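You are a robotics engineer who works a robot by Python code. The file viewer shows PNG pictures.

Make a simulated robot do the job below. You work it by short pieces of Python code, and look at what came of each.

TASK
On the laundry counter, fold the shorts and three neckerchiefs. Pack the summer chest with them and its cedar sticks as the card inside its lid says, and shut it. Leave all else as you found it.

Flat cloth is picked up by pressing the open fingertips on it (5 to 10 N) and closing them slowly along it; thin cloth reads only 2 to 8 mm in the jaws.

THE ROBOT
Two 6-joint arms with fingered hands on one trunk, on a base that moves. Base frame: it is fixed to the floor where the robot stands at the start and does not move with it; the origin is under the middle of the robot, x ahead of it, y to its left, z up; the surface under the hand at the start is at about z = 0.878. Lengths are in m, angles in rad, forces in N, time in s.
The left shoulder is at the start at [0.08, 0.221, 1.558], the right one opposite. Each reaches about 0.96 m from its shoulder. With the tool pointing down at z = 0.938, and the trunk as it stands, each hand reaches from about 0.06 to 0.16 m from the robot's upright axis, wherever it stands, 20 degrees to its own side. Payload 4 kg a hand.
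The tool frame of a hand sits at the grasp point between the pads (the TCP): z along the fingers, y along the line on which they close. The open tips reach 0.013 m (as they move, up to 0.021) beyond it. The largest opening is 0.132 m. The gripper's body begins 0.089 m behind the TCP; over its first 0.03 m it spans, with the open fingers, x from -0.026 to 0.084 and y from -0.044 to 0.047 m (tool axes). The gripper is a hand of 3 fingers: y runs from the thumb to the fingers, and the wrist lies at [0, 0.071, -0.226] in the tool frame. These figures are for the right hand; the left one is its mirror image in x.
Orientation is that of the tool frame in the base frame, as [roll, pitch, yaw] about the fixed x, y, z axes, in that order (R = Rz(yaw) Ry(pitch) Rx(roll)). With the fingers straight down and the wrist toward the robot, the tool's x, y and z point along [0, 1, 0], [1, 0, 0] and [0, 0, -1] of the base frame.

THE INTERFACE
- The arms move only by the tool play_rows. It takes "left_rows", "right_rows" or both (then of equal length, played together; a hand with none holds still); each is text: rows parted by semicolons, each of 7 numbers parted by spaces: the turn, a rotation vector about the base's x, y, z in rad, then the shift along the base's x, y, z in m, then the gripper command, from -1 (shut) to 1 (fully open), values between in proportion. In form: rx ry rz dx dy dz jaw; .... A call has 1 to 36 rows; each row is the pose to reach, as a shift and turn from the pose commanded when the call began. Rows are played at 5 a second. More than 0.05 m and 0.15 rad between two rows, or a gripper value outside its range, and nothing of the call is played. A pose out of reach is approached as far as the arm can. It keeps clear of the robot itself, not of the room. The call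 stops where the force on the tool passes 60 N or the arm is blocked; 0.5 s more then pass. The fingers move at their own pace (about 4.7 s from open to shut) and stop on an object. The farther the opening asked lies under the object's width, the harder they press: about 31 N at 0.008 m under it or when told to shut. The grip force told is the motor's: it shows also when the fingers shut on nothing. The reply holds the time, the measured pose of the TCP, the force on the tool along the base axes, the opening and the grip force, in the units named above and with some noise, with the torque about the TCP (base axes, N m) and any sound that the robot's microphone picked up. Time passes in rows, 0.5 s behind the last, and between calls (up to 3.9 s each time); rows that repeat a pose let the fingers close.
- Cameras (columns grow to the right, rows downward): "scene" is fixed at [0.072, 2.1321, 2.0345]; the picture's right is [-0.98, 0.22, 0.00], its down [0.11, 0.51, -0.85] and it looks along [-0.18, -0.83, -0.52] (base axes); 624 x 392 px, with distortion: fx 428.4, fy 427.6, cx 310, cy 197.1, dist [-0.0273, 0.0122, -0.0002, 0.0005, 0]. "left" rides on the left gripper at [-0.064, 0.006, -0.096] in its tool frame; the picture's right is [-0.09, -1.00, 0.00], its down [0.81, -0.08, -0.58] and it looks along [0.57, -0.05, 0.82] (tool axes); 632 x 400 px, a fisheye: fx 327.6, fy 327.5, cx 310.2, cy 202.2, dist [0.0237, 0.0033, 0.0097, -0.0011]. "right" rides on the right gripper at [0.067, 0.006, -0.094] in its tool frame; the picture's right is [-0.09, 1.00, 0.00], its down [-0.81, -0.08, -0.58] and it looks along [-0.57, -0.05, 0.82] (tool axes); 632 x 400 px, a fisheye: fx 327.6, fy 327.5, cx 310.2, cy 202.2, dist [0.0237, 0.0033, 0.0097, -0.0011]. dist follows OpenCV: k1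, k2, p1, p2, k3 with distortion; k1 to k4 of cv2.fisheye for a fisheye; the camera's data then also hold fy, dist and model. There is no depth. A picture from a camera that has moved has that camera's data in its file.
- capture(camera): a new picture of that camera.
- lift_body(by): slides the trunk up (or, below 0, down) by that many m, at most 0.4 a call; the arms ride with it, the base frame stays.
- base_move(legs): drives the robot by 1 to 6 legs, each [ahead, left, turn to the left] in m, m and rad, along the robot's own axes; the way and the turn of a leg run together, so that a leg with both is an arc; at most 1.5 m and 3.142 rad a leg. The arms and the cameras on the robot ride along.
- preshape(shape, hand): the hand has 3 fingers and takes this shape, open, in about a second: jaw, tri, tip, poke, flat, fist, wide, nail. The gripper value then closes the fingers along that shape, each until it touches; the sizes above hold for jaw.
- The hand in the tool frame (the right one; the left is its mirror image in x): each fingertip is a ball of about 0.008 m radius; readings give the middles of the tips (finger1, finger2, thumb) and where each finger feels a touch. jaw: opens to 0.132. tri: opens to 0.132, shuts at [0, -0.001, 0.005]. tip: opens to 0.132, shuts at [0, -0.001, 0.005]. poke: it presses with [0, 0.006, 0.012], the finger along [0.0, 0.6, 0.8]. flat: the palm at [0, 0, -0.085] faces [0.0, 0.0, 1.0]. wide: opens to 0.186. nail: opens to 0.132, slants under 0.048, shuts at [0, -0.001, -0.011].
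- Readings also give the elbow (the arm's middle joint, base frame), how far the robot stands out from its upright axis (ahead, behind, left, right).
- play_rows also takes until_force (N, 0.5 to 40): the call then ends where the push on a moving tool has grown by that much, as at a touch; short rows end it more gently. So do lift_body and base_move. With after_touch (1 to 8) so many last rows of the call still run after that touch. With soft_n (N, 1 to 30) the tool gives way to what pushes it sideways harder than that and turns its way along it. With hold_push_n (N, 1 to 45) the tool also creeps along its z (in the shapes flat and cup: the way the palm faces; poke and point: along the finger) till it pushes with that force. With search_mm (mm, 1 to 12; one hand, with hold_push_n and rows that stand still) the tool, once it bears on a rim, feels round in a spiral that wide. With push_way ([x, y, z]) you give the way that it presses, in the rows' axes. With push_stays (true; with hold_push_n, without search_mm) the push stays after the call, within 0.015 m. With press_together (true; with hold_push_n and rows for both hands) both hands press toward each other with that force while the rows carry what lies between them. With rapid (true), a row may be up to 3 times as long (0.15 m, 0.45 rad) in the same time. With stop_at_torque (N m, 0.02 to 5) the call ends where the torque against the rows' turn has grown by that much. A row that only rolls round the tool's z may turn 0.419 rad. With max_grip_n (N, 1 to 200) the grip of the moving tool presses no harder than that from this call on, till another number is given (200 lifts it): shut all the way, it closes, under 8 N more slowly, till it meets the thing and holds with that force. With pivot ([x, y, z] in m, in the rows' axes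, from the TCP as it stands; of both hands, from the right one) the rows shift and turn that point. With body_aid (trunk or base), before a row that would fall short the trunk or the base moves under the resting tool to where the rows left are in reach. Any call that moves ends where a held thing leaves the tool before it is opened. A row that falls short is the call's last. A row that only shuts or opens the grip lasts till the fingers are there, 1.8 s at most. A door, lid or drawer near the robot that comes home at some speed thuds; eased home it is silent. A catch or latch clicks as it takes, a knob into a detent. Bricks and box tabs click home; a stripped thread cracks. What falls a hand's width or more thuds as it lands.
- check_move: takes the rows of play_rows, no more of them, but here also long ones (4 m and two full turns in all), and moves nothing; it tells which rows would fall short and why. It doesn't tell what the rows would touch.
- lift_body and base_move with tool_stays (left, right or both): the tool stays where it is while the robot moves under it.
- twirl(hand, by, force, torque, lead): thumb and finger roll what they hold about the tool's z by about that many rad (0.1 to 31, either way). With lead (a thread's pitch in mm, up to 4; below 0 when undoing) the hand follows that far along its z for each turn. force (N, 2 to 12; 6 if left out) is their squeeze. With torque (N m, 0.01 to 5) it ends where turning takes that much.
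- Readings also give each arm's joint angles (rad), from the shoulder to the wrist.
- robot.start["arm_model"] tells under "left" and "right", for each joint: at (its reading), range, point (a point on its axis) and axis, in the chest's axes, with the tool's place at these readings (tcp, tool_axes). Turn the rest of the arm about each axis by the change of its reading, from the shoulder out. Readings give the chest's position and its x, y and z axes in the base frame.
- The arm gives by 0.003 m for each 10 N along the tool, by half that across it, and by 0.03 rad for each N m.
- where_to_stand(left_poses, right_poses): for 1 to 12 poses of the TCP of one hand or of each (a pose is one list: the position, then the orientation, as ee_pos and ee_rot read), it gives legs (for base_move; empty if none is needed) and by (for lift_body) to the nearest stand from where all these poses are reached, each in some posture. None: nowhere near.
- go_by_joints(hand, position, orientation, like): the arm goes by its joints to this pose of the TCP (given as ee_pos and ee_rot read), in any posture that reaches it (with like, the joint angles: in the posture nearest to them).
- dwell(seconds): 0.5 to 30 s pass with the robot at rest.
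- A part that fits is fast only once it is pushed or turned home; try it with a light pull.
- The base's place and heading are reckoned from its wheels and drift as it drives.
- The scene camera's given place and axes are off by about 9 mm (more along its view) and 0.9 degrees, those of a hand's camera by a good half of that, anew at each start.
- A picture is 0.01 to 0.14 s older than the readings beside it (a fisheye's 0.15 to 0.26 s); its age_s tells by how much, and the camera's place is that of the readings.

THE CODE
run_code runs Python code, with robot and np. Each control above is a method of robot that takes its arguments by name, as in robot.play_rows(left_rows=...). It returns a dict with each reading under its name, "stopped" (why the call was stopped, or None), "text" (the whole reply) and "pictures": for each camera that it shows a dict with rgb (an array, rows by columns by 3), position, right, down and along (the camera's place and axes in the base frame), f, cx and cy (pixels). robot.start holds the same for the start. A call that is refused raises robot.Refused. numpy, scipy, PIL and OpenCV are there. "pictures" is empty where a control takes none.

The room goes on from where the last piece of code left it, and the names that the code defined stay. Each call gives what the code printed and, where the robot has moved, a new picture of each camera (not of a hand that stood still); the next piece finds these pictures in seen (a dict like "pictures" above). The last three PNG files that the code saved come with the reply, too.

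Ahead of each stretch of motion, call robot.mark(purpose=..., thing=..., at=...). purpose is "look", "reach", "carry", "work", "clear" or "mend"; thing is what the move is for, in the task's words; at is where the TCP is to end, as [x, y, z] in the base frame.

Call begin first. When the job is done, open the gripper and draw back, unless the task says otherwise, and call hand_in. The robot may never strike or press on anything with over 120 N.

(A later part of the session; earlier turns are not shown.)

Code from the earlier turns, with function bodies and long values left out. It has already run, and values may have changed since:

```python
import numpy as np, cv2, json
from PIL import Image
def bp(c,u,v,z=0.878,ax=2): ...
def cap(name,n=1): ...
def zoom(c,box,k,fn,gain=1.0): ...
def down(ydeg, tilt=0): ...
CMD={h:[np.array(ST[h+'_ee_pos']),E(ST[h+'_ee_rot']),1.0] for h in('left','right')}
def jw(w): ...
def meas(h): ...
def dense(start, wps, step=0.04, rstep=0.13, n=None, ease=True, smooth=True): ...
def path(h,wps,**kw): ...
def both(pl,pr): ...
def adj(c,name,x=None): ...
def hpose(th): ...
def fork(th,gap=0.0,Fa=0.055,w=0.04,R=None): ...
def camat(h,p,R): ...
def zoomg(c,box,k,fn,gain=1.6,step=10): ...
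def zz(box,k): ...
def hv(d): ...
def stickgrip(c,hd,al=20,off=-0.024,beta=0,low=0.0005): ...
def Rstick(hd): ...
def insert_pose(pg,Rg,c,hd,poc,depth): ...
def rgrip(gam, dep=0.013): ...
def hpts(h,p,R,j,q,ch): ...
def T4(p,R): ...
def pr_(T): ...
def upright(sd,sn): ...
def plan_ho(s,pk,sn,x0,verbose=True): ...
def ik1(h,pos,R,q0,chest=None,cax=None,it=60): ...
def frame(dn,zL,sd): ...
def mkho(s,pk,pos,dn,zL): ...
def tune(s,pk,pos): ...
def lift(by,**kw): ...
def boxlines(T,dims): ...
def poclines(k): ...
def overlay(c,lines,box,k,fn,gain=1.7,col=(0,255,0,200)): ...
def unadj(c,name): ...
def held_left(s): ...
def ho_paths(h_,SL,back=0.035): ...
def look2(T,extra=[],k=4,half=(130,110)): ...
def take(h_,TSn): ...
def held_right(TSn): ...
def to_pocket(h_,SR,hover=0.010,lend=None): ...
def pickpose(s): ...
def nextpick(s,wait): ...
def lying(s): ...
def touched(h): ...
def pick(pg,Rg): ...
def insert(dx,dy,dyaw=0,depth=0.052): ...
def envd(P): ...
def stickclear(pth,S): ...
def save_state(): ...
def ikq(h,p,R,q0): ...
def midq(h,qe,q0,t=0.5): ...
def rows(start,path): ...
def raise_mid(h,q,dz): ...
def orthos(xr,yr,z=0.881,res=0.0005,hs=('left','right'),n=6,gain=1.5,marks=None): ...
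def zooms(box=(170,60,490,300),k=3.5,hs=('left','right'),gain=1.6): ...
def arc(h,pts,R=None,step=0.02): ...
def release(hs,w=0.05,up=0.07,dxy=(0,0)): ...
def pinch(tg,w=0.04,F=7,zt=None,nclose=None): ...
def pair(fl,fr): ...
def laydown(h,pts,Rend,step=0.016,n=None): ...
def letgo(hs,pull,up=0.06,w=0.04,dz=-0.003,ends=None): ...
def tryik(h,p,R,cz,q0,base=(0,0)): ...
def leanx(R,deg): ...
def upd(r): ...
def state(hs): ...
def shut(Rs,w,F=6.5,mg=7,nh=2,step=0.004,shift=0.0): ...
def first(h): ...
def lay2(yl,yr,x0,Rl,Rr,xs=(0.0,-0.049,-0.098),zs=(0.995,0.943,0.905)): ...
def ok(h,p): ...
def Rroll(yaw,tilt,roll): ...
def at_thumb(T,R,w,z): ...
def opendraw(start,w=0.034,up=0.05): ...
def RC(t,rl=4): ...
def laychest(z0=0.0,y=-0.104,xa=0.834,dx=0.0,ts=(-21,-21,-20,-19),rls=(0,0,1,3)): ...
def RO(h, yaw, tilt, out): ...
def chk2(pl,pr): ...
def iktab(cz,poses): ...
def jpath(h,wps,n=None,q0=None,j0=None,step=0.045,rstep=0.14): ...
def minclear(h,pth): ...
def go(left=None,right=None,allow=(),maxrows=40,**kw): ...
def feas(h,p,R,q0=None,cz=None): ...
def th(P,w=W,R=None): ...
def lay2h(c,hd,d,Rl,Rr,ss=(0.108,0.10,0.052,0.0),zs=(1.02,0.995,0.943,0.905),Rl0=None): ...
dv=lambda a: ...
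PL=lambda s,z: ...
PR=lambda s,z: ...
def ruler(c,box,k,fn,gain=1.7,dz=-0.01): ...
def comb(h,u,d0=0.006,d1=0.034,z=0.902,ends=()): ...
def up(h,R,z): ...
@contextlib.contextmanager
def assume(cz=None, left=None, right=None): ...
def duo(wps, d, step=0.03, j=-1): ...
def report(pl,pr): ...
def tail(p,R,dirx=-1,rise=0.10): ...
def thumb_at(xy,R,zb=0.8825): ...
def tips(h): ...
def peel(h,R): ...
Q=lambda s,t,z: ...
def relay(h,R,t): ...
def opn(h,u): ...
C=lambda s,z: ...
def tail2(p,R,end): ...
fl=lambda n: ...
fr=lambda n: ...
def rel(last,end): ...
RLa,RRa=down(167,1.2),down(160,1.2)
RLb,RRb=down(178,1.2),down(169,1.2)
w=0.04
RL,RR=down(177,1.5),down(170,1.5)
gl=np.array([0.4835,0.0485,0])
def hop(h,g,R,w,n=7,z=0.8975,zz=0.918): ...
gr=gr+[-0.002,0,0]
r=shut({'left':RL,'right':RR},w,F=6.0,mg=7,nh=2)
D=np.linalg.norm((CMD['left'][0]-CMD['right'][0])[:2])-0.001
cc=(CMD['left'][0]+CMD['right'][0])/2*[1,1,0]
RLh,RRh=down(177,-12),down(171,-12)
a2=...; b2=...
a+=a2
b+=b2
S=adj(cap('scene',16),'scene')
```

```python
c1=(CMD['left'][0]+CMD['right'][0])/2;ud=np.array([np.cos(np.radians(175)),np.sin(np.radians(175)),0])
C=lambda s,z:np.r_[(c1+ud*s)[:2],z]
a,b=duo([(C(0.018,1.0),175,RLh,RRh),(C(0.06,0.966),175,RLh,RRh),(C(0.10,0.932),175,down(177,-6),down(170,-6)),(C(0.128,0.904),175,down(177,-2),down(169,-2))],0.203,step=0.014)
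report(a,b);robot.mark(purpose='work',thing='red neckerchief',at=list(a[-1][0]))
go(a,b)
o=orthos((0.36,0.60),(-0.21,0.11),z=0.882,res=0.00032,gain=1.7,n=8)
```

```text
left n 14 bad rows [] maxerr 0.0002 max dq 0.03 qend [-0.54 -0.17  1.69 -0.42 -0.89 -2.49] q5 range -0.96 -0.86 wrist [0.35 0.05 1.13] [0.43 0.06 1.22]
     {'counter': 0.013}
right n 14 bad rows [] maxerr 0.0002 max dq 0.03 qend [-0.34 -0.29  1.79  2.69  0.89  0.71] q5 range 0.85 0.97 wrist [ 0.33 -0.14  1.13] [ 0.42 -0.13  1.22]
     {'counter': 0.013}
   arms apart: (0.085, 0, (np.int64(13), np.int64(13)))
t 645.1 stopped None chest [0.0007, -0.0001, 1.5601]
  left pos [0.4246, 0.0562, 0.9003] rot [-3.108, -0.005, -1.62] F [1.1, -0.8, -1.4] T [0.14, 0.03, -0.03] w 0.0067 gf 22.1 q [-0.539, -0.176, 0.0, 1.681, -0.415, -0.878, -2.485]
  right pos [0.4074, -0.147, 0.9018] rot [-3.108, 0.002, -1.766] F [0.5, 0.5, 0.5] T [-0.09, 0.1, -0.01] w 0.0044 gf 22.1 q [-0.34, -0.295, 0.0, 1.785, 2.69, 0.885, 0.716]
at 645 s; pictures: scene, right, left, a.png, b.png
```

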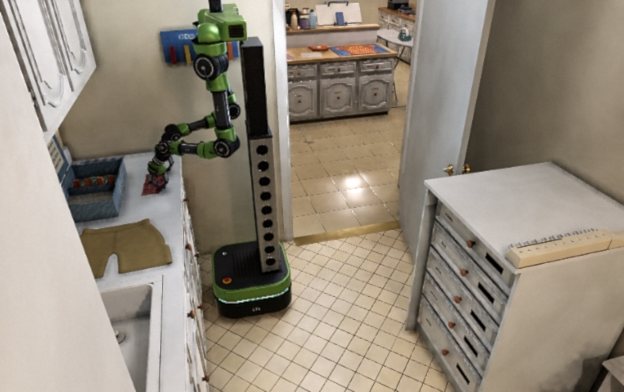

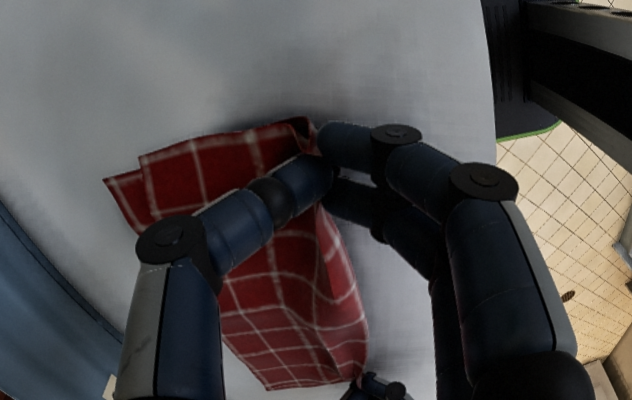

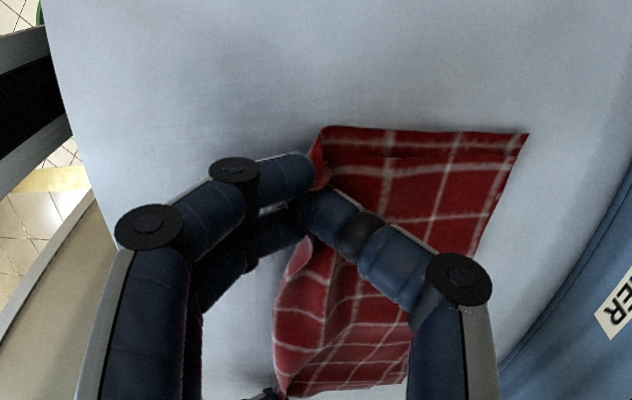

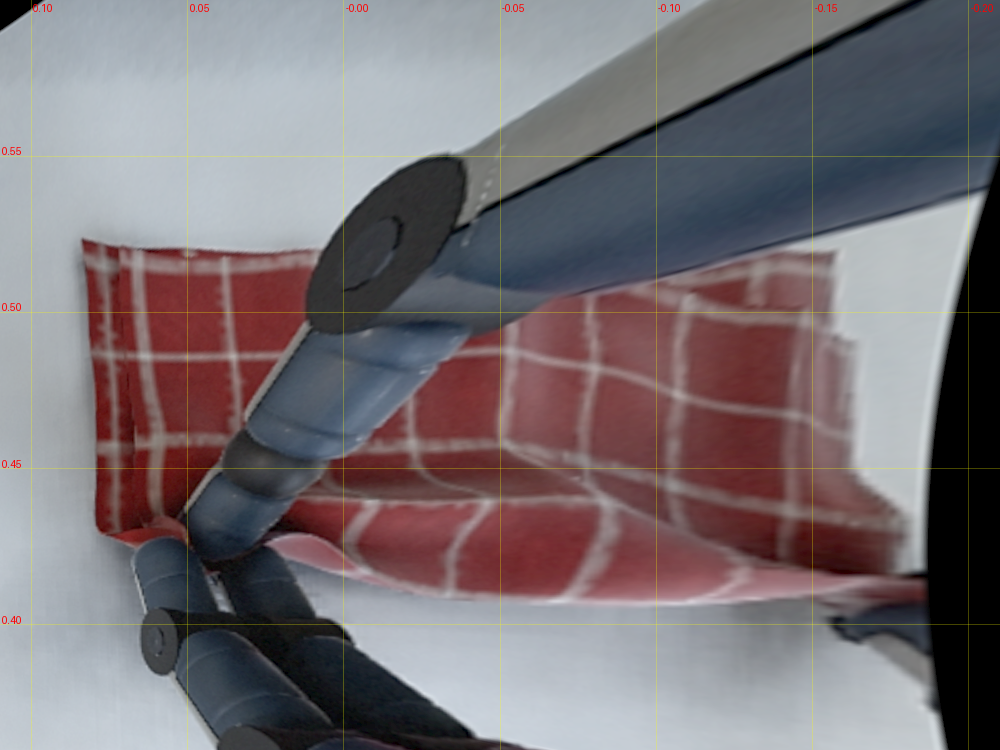

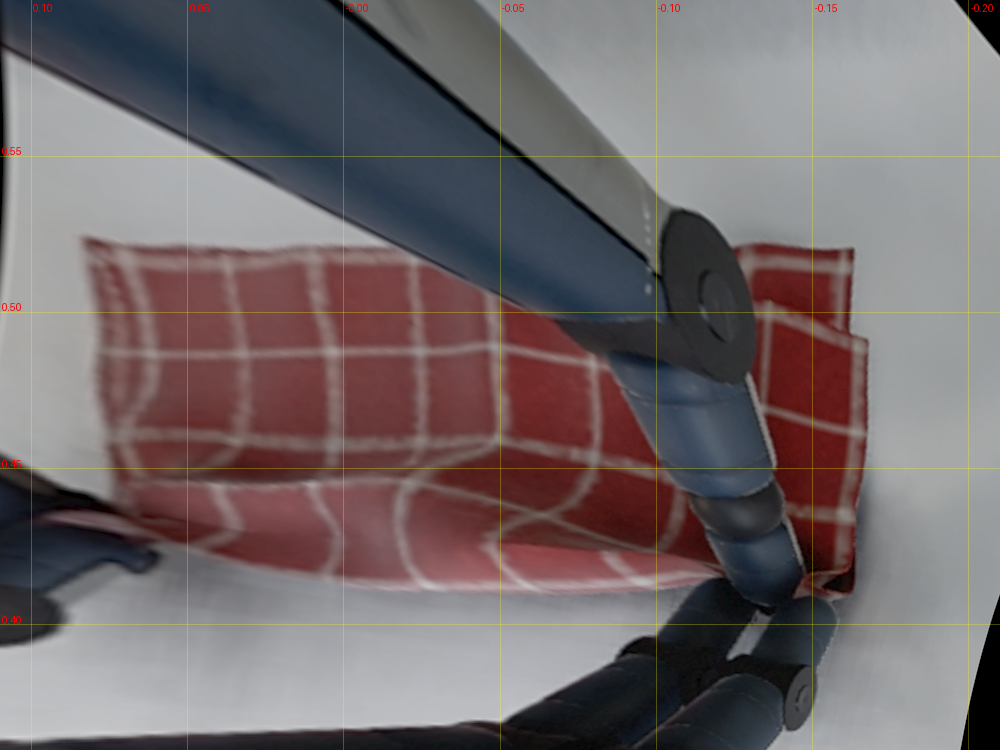

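```python
a=comb('left',ud[:2],z=0.9015,d1=0.028,ends=[([0.42,0.14,1.0],down(184,1.5),jw(0.06))])
b=comb('right',ud[:2],z=0.9015,d1=0.028)
b+=dense(b[-1],[([0.41,-0.10,0.965],down(135,1),jw(0.085)),([0.452,-0.046,0.94],down(97,0.5),1)],n=18)
report(a,b);t=chk2(a+[a[-1]]*(len(b)-len(a)),b);print(t);assert 'every row' in t
robot.mark(purpose='clear',thing='red neckerchief',at=list(b[-1][0]))
go(a,b)
o=orthos((0.35,0.58),(-0.21,0.11),z=0.883,res=0.00032,gain=1.7,n=8,marks=list(tips('right')))
```

```text
left n 12 bad rows [] maxerr 0.0001 max dq 0.11 qend [-0.3  -0.24  2.04 -0.25 -1.17 -2.75] q5 range -1.17 -0.89 wrist [0.31 0.06 1.12] [0.36 0.14 1.23]
     {'counter': 0.01}
right n 25 bad rows [] maxerr 0.0001 max dq 0.10 qend [-0.59  0.16  1.44  2.5   1.88  1.92] q5 range 0.89 1.88 wrist [ 0.29 -0.13  1.12] [0.44 0.02 1.19]
     {'counter': 0.01}
   arms apart: (0.034, 24, (np.int64(12), np.int64(13)))
every row is in reach
t 650.7 stopped None chest [0.0011, 0.0003, 1.5601]
  left pos [0.4195, 0.1406, 0.9961] rot [3.115, -0.005, -1.503] F [0.1, 0.0, -2.5] T [0.02, -0.11, -0.05] w 0.0593 gf 0.0 q [-0.297, -0.25, 0.0, 2.037, -0.243, -1.157, -2.749]
  right pos [0.4524, -0.0465, 0.9376] rot [3.133, 0.003, -3.021] F [0.0, 0.2, 0.5] T [-0.04, -0.01, 0.0] w 0.1311 gf 0.1 q [-0.59, 0.15, 0.0, 1.442, 2.501, 1.876, 1.932]
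at 651 s; pictures: scene, right, left, a.png, b.png
```

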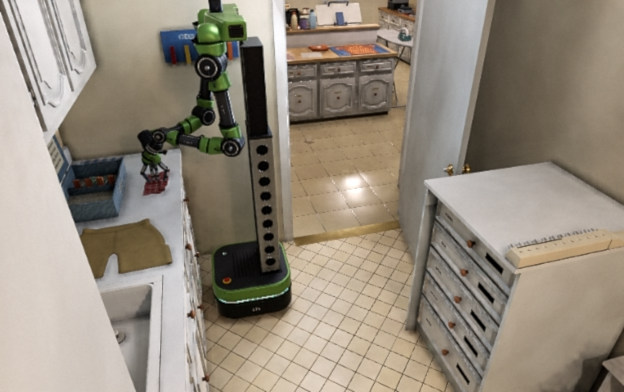

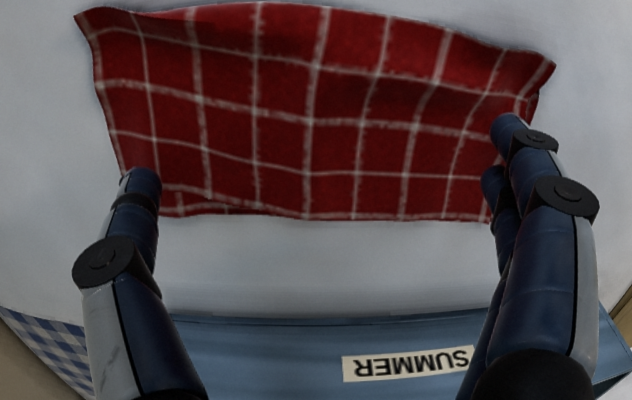

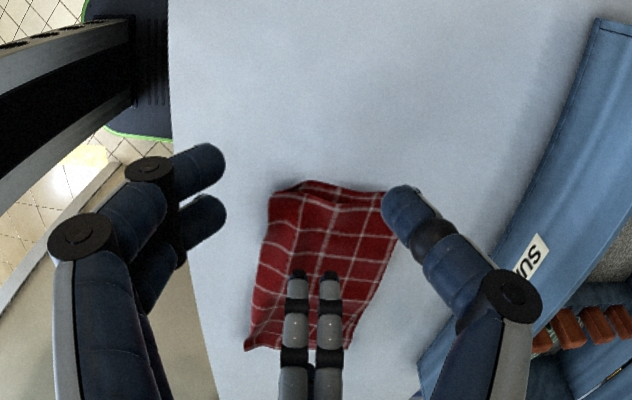

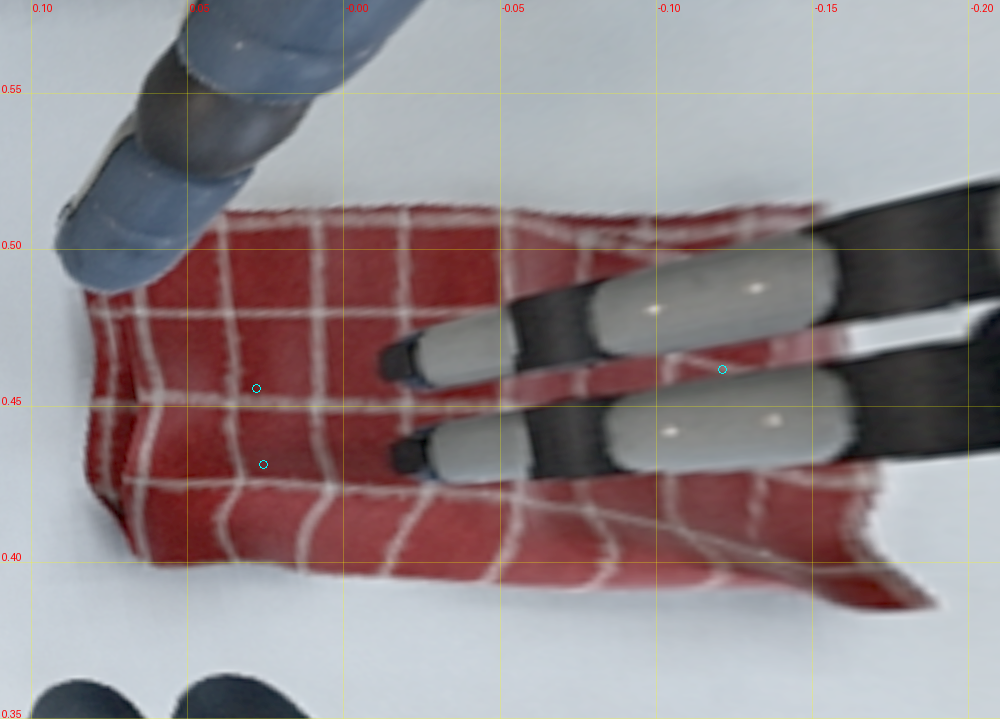

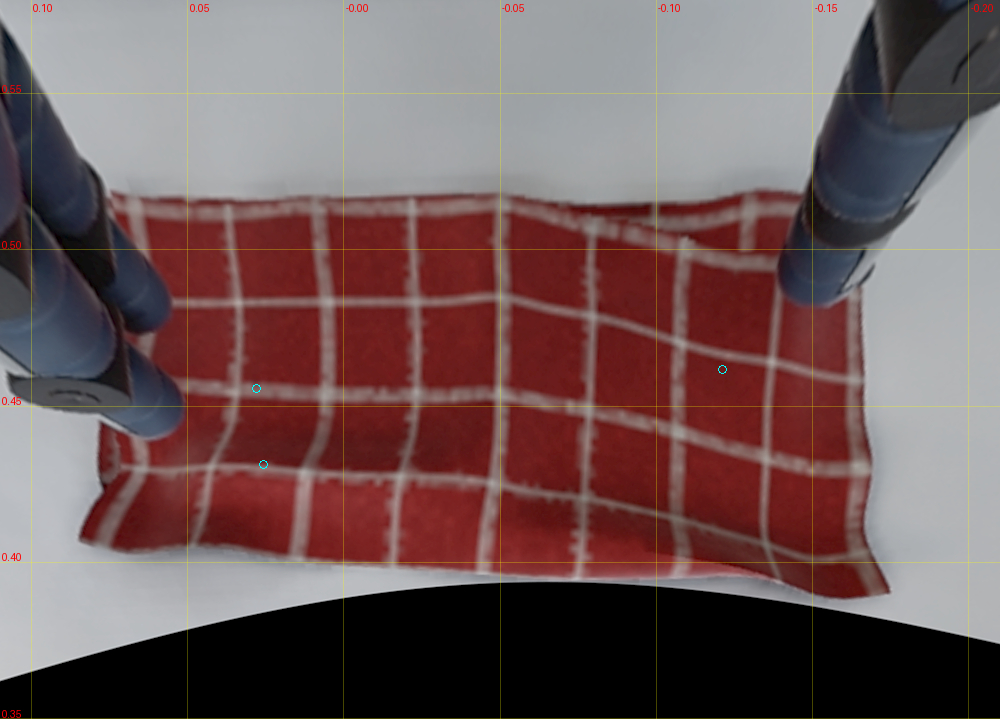

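```python
state(['left','right']) if True else None
```

```text
  left z [0.4195, 0.1406, 0.9961] F [0.1, 0.0, -2.5] w 0.0593 gf 0.0 [[-0.0125, 0.0366, 0.0053], [0.0118, 0.0382, 0.0051], [-0.0005, -0.039, 0.0037]] {}
  right z [0.4524, -0.0465, 0.9376] F [0.0, 0.2, 0.5] w 0.1311 gf 0.1 [[0.0121, 0.074, 0.0054], [-0.0121, 0.0736, 0.0053], [-0.0004, -0.0754, 0.0037]] {}
at 651 s; pictures: none, as the robot has not moved
```

```python
cs=orthos((0.30,0.62),(-0.25,0.17),z=0.883,res=0.0005)
c=cap('scene',4);Image.fromarray(c['rgb'].astype(np.uint8)).resize((1248,784),Image.LANCZOS).save('c.png')
```

```text
at 651 s; pictures: a.png, b.png, c.png
```

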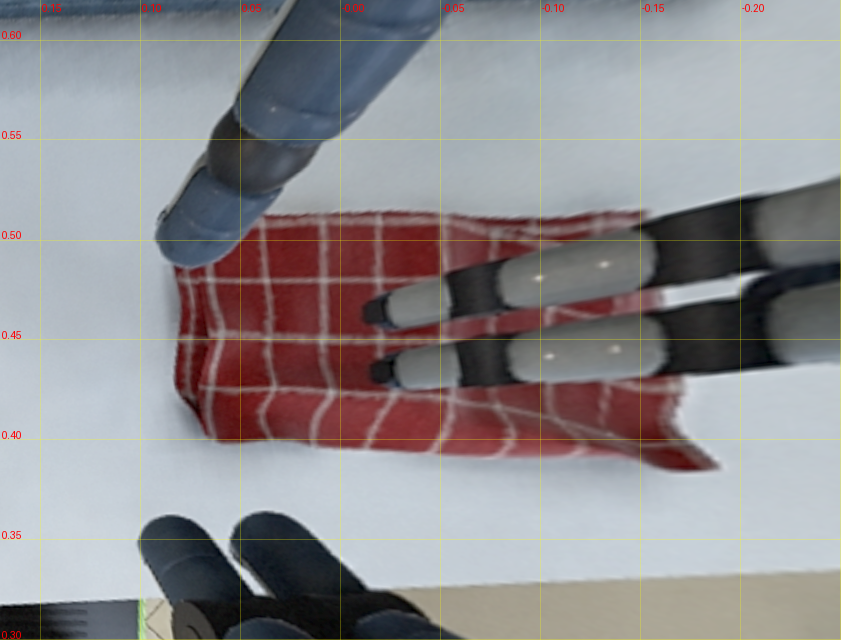

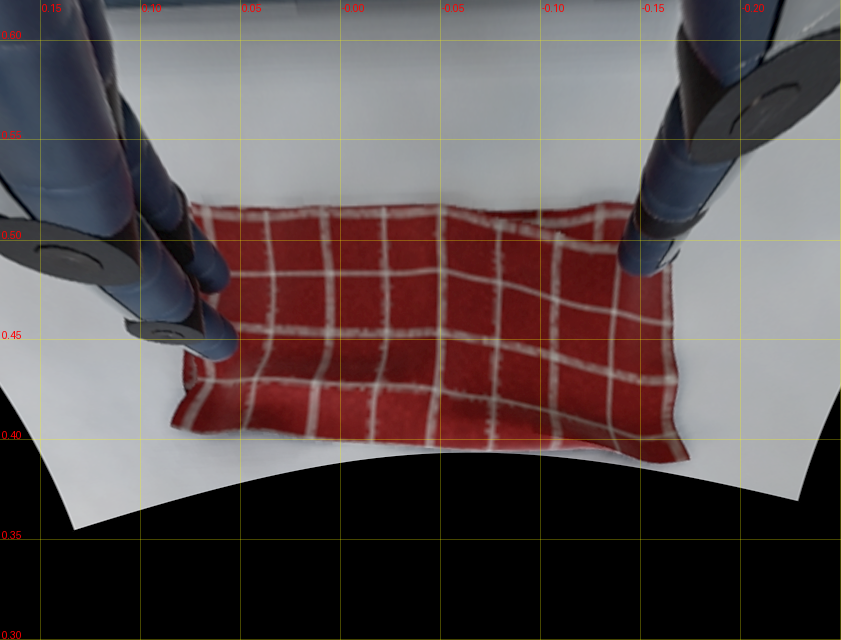

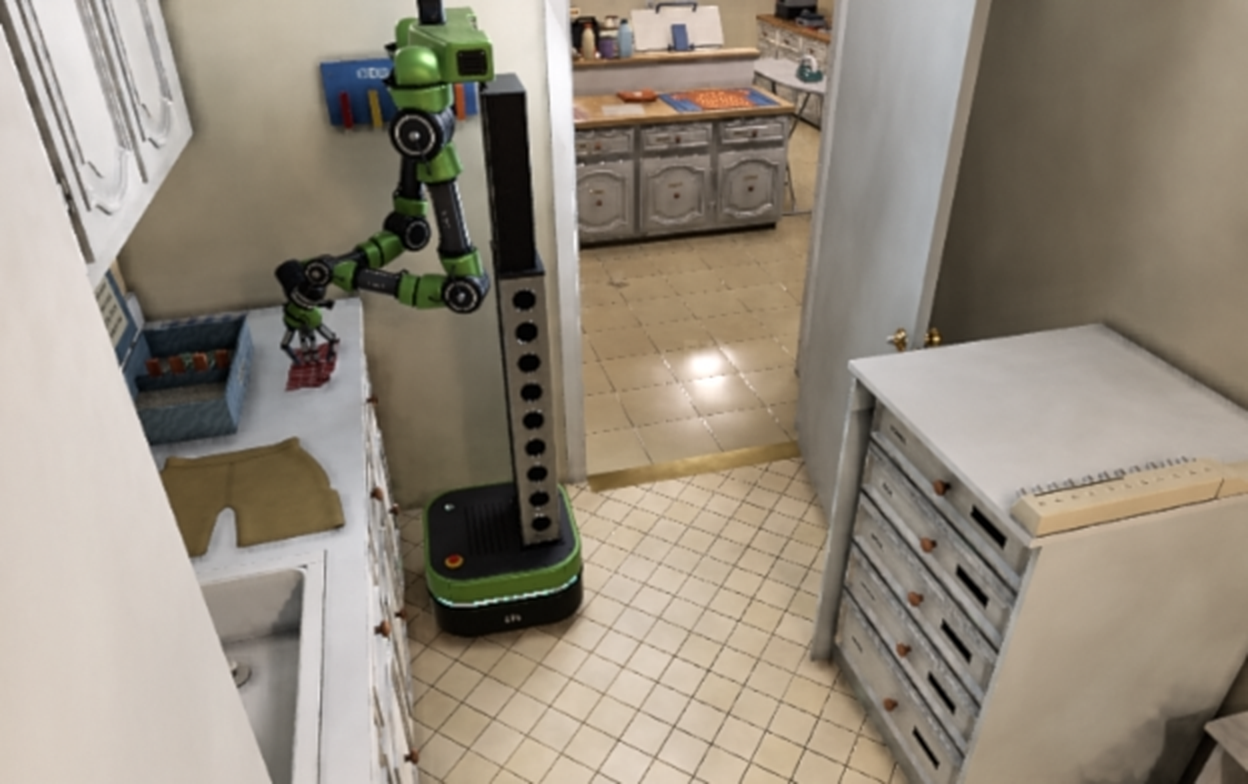

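```python
p0=np.array([0.453,-0.047,0.8945]);R0=down(97,0.5)
pa=path('right',[(p0,R0,1)],step=0.02)
with assume(None,None,pa):
    pb=[(p0,R0,1)]*2+dense((p0,R0,1),[(np.array([0.476,-0.05,0.8945]),down(175,0.5),1)],rstep=0.085)
    report(None,pb);both([tuple(CMD['left'])],pb)
report(None,pa);print(len(pa),len(pb))
print(robot.check_move(right_rows=rows(CMD['right'],pa+pb))['text'].split('left fingertips')[0][:600])
```

```text
right n 20 bad rows [] maxerr 0.0001 max dq 0.10 qend [-0.49 -0.01  1.5   2.7   0.94  0.74] q5 range 0.94 1.77 wrist [ 0.41 -0.04  1.12] [0.44 0.02 1.12]
     {'counter': 0.004}
   arms apart: (0.038, 0, (np.int64(10), np.int64(13)))
right n 4 bad rows [] maxerr 0.0001 max dq 0.06 qend [-0.58  0.17  1.28  2.52  1.77  2.01] q5 range 1.77 1.86 wrist [0.44 0.02 1.12] [0.44 0.02 1.16]
     {'counter': 0.004}
4 20
every row is in reach
right fingertips at the last pose, as now bent (base frame): [[0.402, -0.056, 0.888], [0.404, -0.032, 0.888], [0.551, -0.057, 0.888]]
at 651 s; pictures: scene
```

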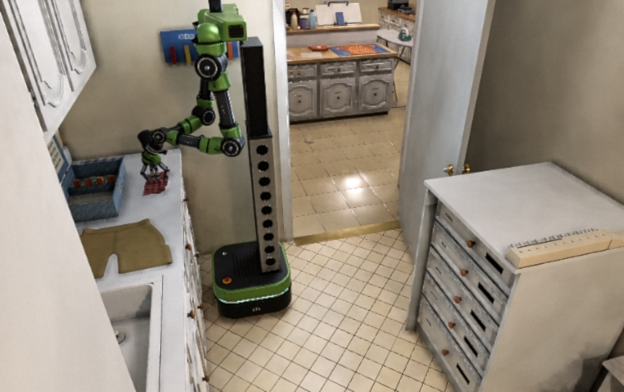

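```python
robot.mark(purpose='work',thing='red neckerchief',at=[0.476,-0.05,0.8945])
go(right=pa)
r=go(right=pb,hold_push_n=3)
state(['right'])
cs=orthos((0.30,0.64),(-0.22,0.14),z=0.883,res=0.0005)
```

```text
t 651.9 stopped None chest [0.0012, 0.0003, 1.5601]
  right pos [0.4531, -0.0467, 0.8923] rot [3.135, 0.002, -3.021] F [-0.1, 0.3, 1.4] T [-0.11, 0.03, -0.02] w 0.1311 gf 0.2 q [-0.588, 0.173, 0.0, 1.279, 2.522, 1.763, 2.016]
t 656.3 stopped None chest [0.001, 0.0001, 1.5601]
  right pos [0.4761, -0.0507, 0.8918] rot [3.14, 0.0, -1.66] F [-0.4, 0.4, 2.2] T [-0.12, -0.07, -0.02] w 0.1318 gf 0.1 q [-0.496, -0.014, 0.0, 1.501, 2.684, 0.93, 0.757]
  right z [0.4761, -0.0507, 0.8918] F [-0.4, 0.4, 2.2] w 0.1318 gf 0.1 [[0.0121, 0.074, 0.0054], [-0.0121, 0.0736, 0.0053], [-0.0004, -0.0754, 0.0037]] {}
at 656 s; pictures: scene, right, a.png, b.png
```

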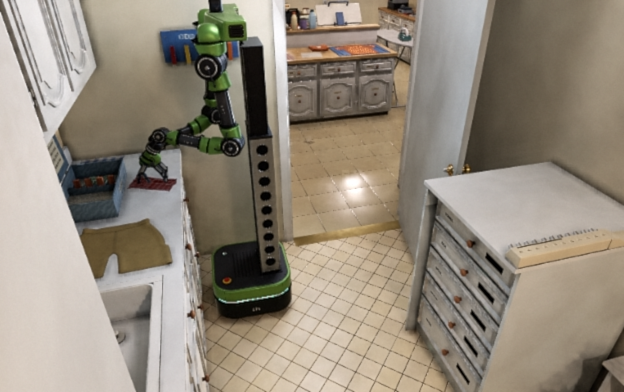

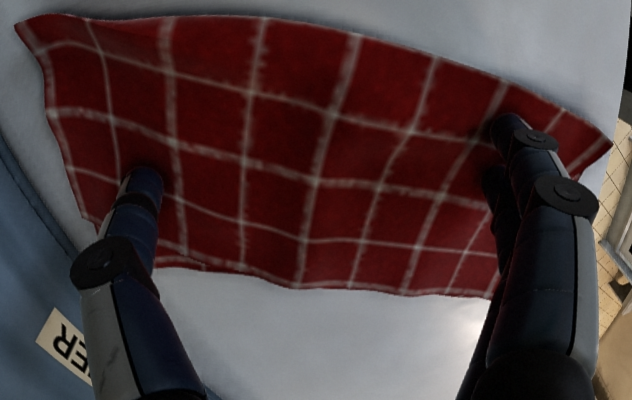

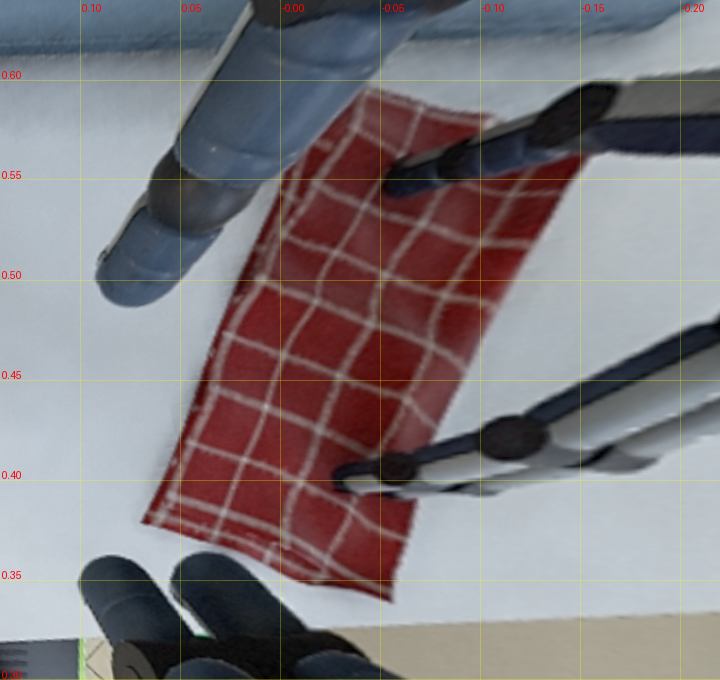

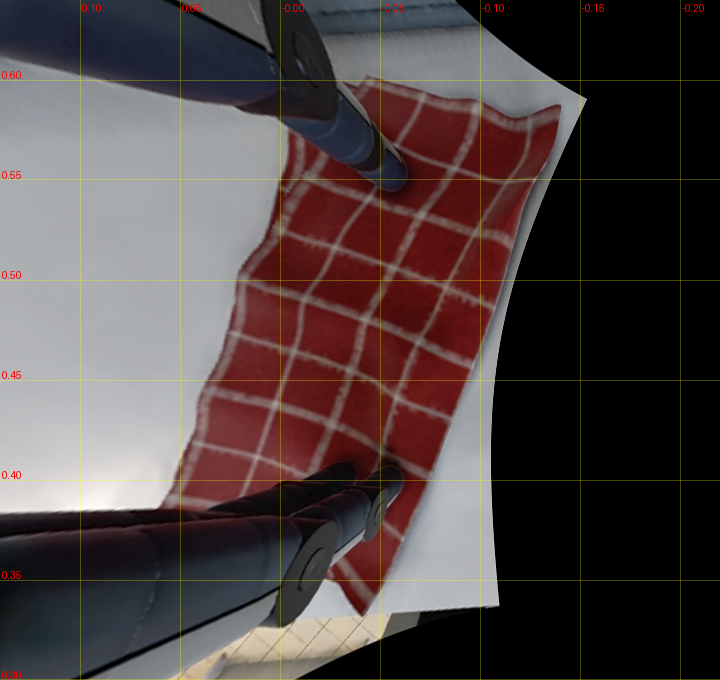

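```python
c=cs['right']
zoom(c,(150,0,470,320),3,'a.png',1.6)
for uv in[(296,286),(303,240),(316,183),(333,115),(358,36)]:
    print(uv,np.round(bp(c,*uv,z=0.885),4))
for y in (157,159,161,163,165):
    print(y,feas('left',(0.493,0.0,0.893),RO('left',y,1.5,6)),feas('left',(0.493,0.0,0.893),RO('left',y,1.5,3)),feas('right',(0.466,-0.072,0.893),RO('right',y,1.5,1.5)))
```

```text
(296, 286) [0.5005 0.0171 0.885 ]
(303, 240) [ 0.4908 -0.0138  0.885 ]
(316, 183) [ 0.48   -0.0425  0.885 ]
(333, 115) [ 0.4694 -0.0695  0.885 ]
(358, 36) [ 0.4571 -0.0959  0.885 ]
157 None None [-0.48, -0.03, 1.52, 2.59, 1.08, 1.05]
159 None [-0.48, 0.08, 1.41, -0.04, -0.81, -2.99] [-0.47, -0.03, 1.53, 2.6, 1.06, 1.01]
161 [-0.46, 0.07, 1.41, 0.0, -0.8, -2.98] [-0.49, 0.08, 1.41, -0.08, -0.81, -2.93] [-0.47, -0.04, 1.53, 2.62, 1.04, 0.97]
163 [-0.46, 0.07, 1.41, -0.03, -0.8, -2.92] [-0.49, 0.08, 1.41, -0.11, -0.82, -2.88] [-0.46, -0.04, 1.54, 2.64, 1.02, 0.93]
165 [-0.47, 0.07, 1.41, -0.07, -0.8, -2.86] [-0.5, 0.08, 1.41, -0.15, -0.82, -2.82] [-0.46, -0.04, 1.54, 2.65, 1.0, 0.89]
at 656 s; pictures: a.png
```

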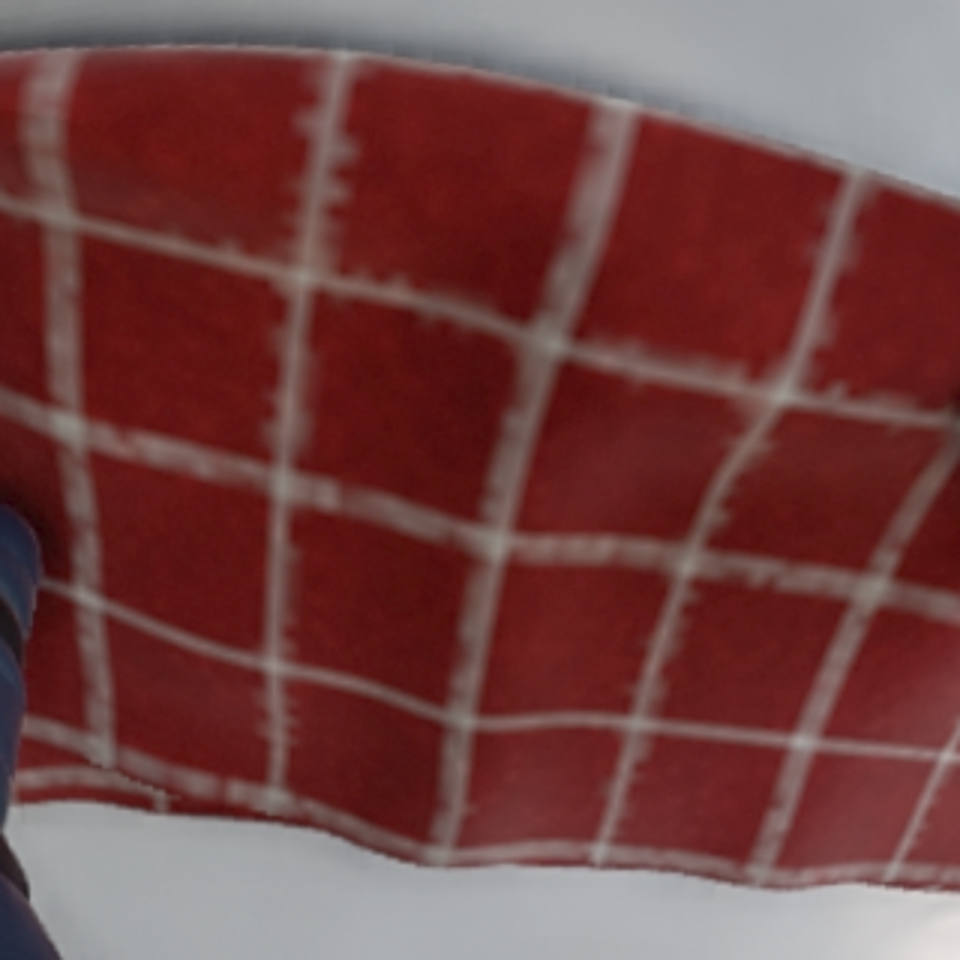

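```python
gL=np.array([0.4912,-0.0055,0.8975]);gR=np.array([0.4636,-0.0774,0.8975]);W=0.066
RL=RO('left',162,1.5,6.5);RR=RO('right',159,1.5,1.5)
pR,R0,_=CMD['right']
fl=lambda n:path('left',[(np.array([0.465,0.055,0.965]),RO('left',172,1.5,5),jw(W)),(gL+[0,0.002,0.028],RL,jw(W)),(gL,RL,jw(W))],n=n,step=0.025)
fr=lambda n:path('right',[(pR+[0,0,0.016],R0,0.9),(gR+[0.002,0.003,0.026],RR,jw(0.085)),(gR+[0,0,0.016],RR,jw(W)),(gR,RR,jw(W))],n=n,step=0.008)
pl,pr=pair(fl,fr)
report(pl,pr);print(chk2(pl,pr))
```

```text
left n 11 bad rows [] maxerr 0.0000 max dq 0.08 qend [-0.47  0.07  1.42 -0.01 -0.81 -2.94] q5 range -1.17 -0.81 wrist [0.36 0.04 1.12] [0.44 0.13 1.22]
     {'counter': 0.006}
right n 11 bad rows [] maxerr 0.0001 max dq 0.06 qend [-0.46 -0.05  1.56  2.61  1.07  0.99] q5 range 0.94 1.14 wrist [ 0.4  -0.06  1.12] [ 0.41 -0.04  1.15]
     {'counter': 0.005}
   arms apart: (0.001, 10, (np.int64(13), np.int64(13)))
every row is in reach
at 656 s; pictures: scene
```

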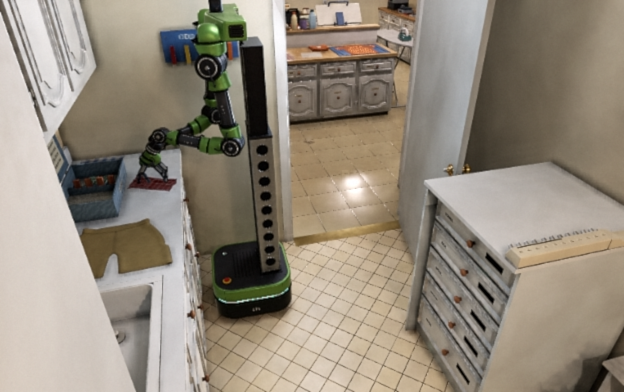

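```python
robot.mark(purpose='reach',thing='red neckerchief',at=gL.tolist())
go(pl,pr)
state(['left','right']);print(np.round(tips('left'),4),np.round(tips('right'),4))
cs=zooms((130,40,520,330),3)
```

```text
t 659.1 stopped None chest [0.001, -0.0001, 1.5601]
  left pos [0.4909, -0.0049, 0.8943] rot [3.11, -0.119, -1.878] F [-0.5, -0.2, -0.6] T [-0.01, -0.2, -0.04] w 0.0649 gf 0.1 q [-0.468, 0.068, 0.0, 1.414, -0.012, -0.808, -2.934]
  right pos [0.4635, -0.0773, 0.8962] rot [3.108, 0.026, -1.935] F [-0.2, 0.1, 0.6] T [-0.02, -0.01, 0.01] w 0.0649 gf 0.0 q [-0.464, -0.047, 0.0, 1.553, 2.615, 1.068, 0.991]
  left z [0.4909, -0.0049, 0.8943] F [-0.5, -0.2, -0.6] w 0.0649 gf 0.1 [[-0.012, 0.0403, 0.0055], [0.0118, 0.0404, 0.0057], [-0.0002, -0.0418, 0.0042]] {}
  right z [0.4635, -0.0773, 0.8962] F [-0.2, 0.1, 0.6] w 0.0649 gf 0.0 [[0.0117, 0.0412, 0.0049], [-0.012, 0.0411, 0.0051], [0.0002, -0.0411, 0.0041]] {}
[[ 0.4558  0.0182  0.8887]
 [ 0.4485 -0.0043  0.8913]
 [ 0.5305 -0.0179  0.8888]] [[ 0.4207 -0.0734  0.8924]
 [ 0.4293 -0.0513  0.8928]
 [ 0.5017 -0.0919  0.8907]]
at 659 s; pictures: scene, right, left, a.png, b.png
```

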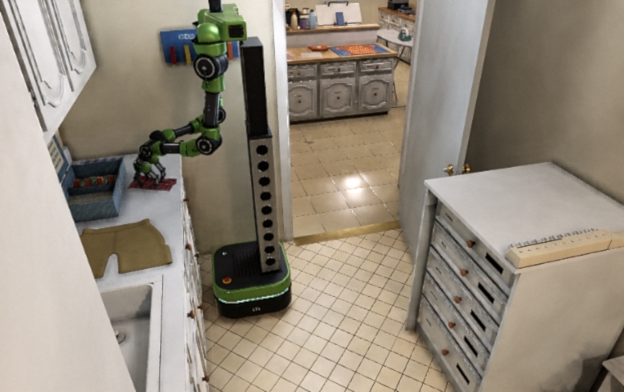

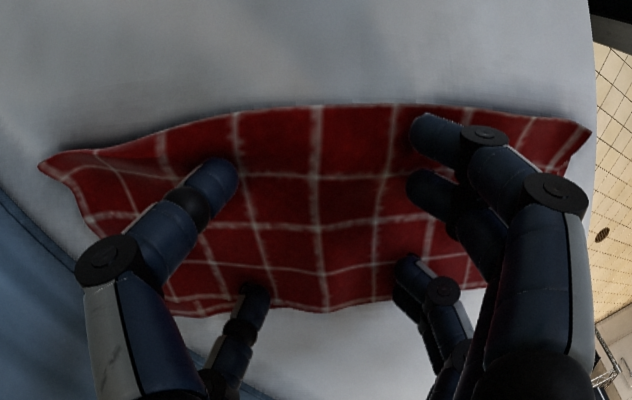

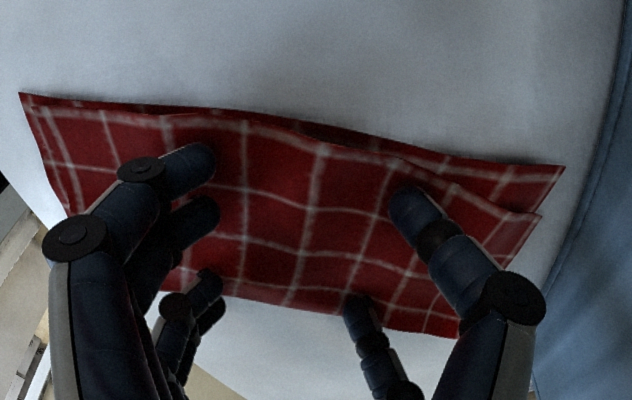

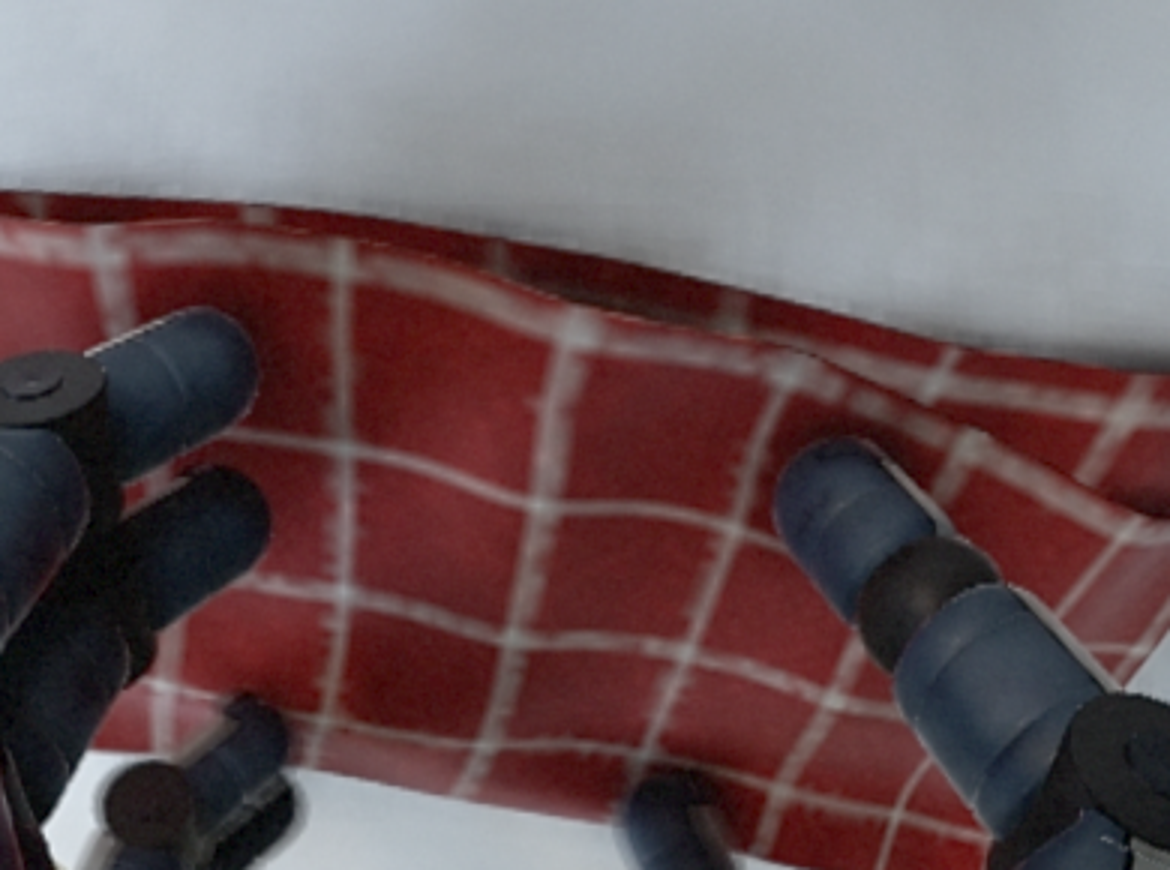

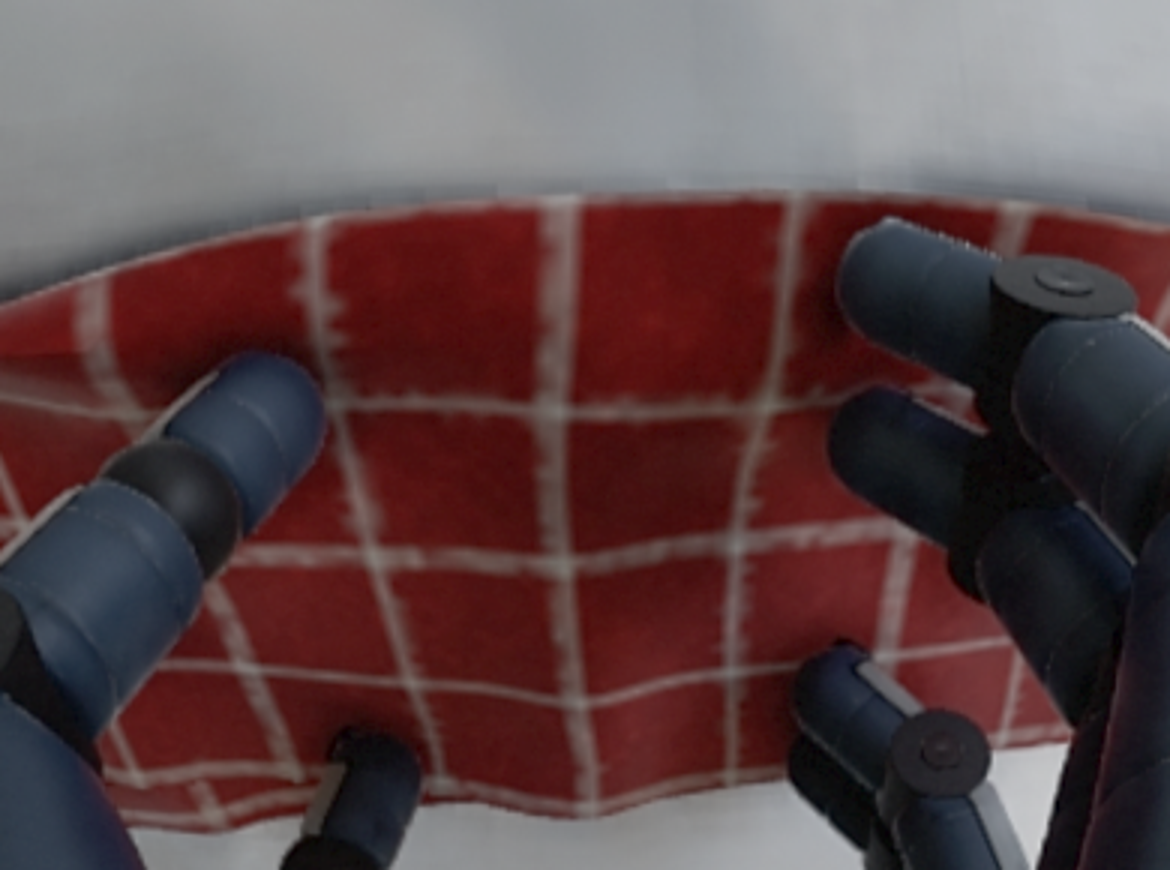

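```python
robot.mark(purpose='work',thing='red neckerchief',at=[0.491,-0.005,0.92])
shut({'left':RL,'right':RR},W,F=6.5,mg=7,nh=2)
cs=zooms((130,40,520,330),3)
```

```text
stopped: None
  left z [0.4904, -0.006, 0.8923] F [-1.8, -0.7, 7.7] w 0.0147 gf 6.5 [[-0.0118, 0.013, 0.0031], [0.0127, 0.0144, 0.004], [0.0004, -0.0112, 0.0019]] {'left_mean force': [-1.63, 0.06, 6.3]}
  right z [0.4636, -0.0763, 0.8919] F [-0.1, 1.7, 5.6] w 0.017 gf 7.5 [[0.0117, 0.0138, 0.0041], [-0.0115, 0.0132, 0.004], [0.0002, -0.0132, 0.0019]] {'right_mean force': [0.35, 0.15, 5.78]}
at 666 s; pictures: scene, right, left, a.png, b.png
```

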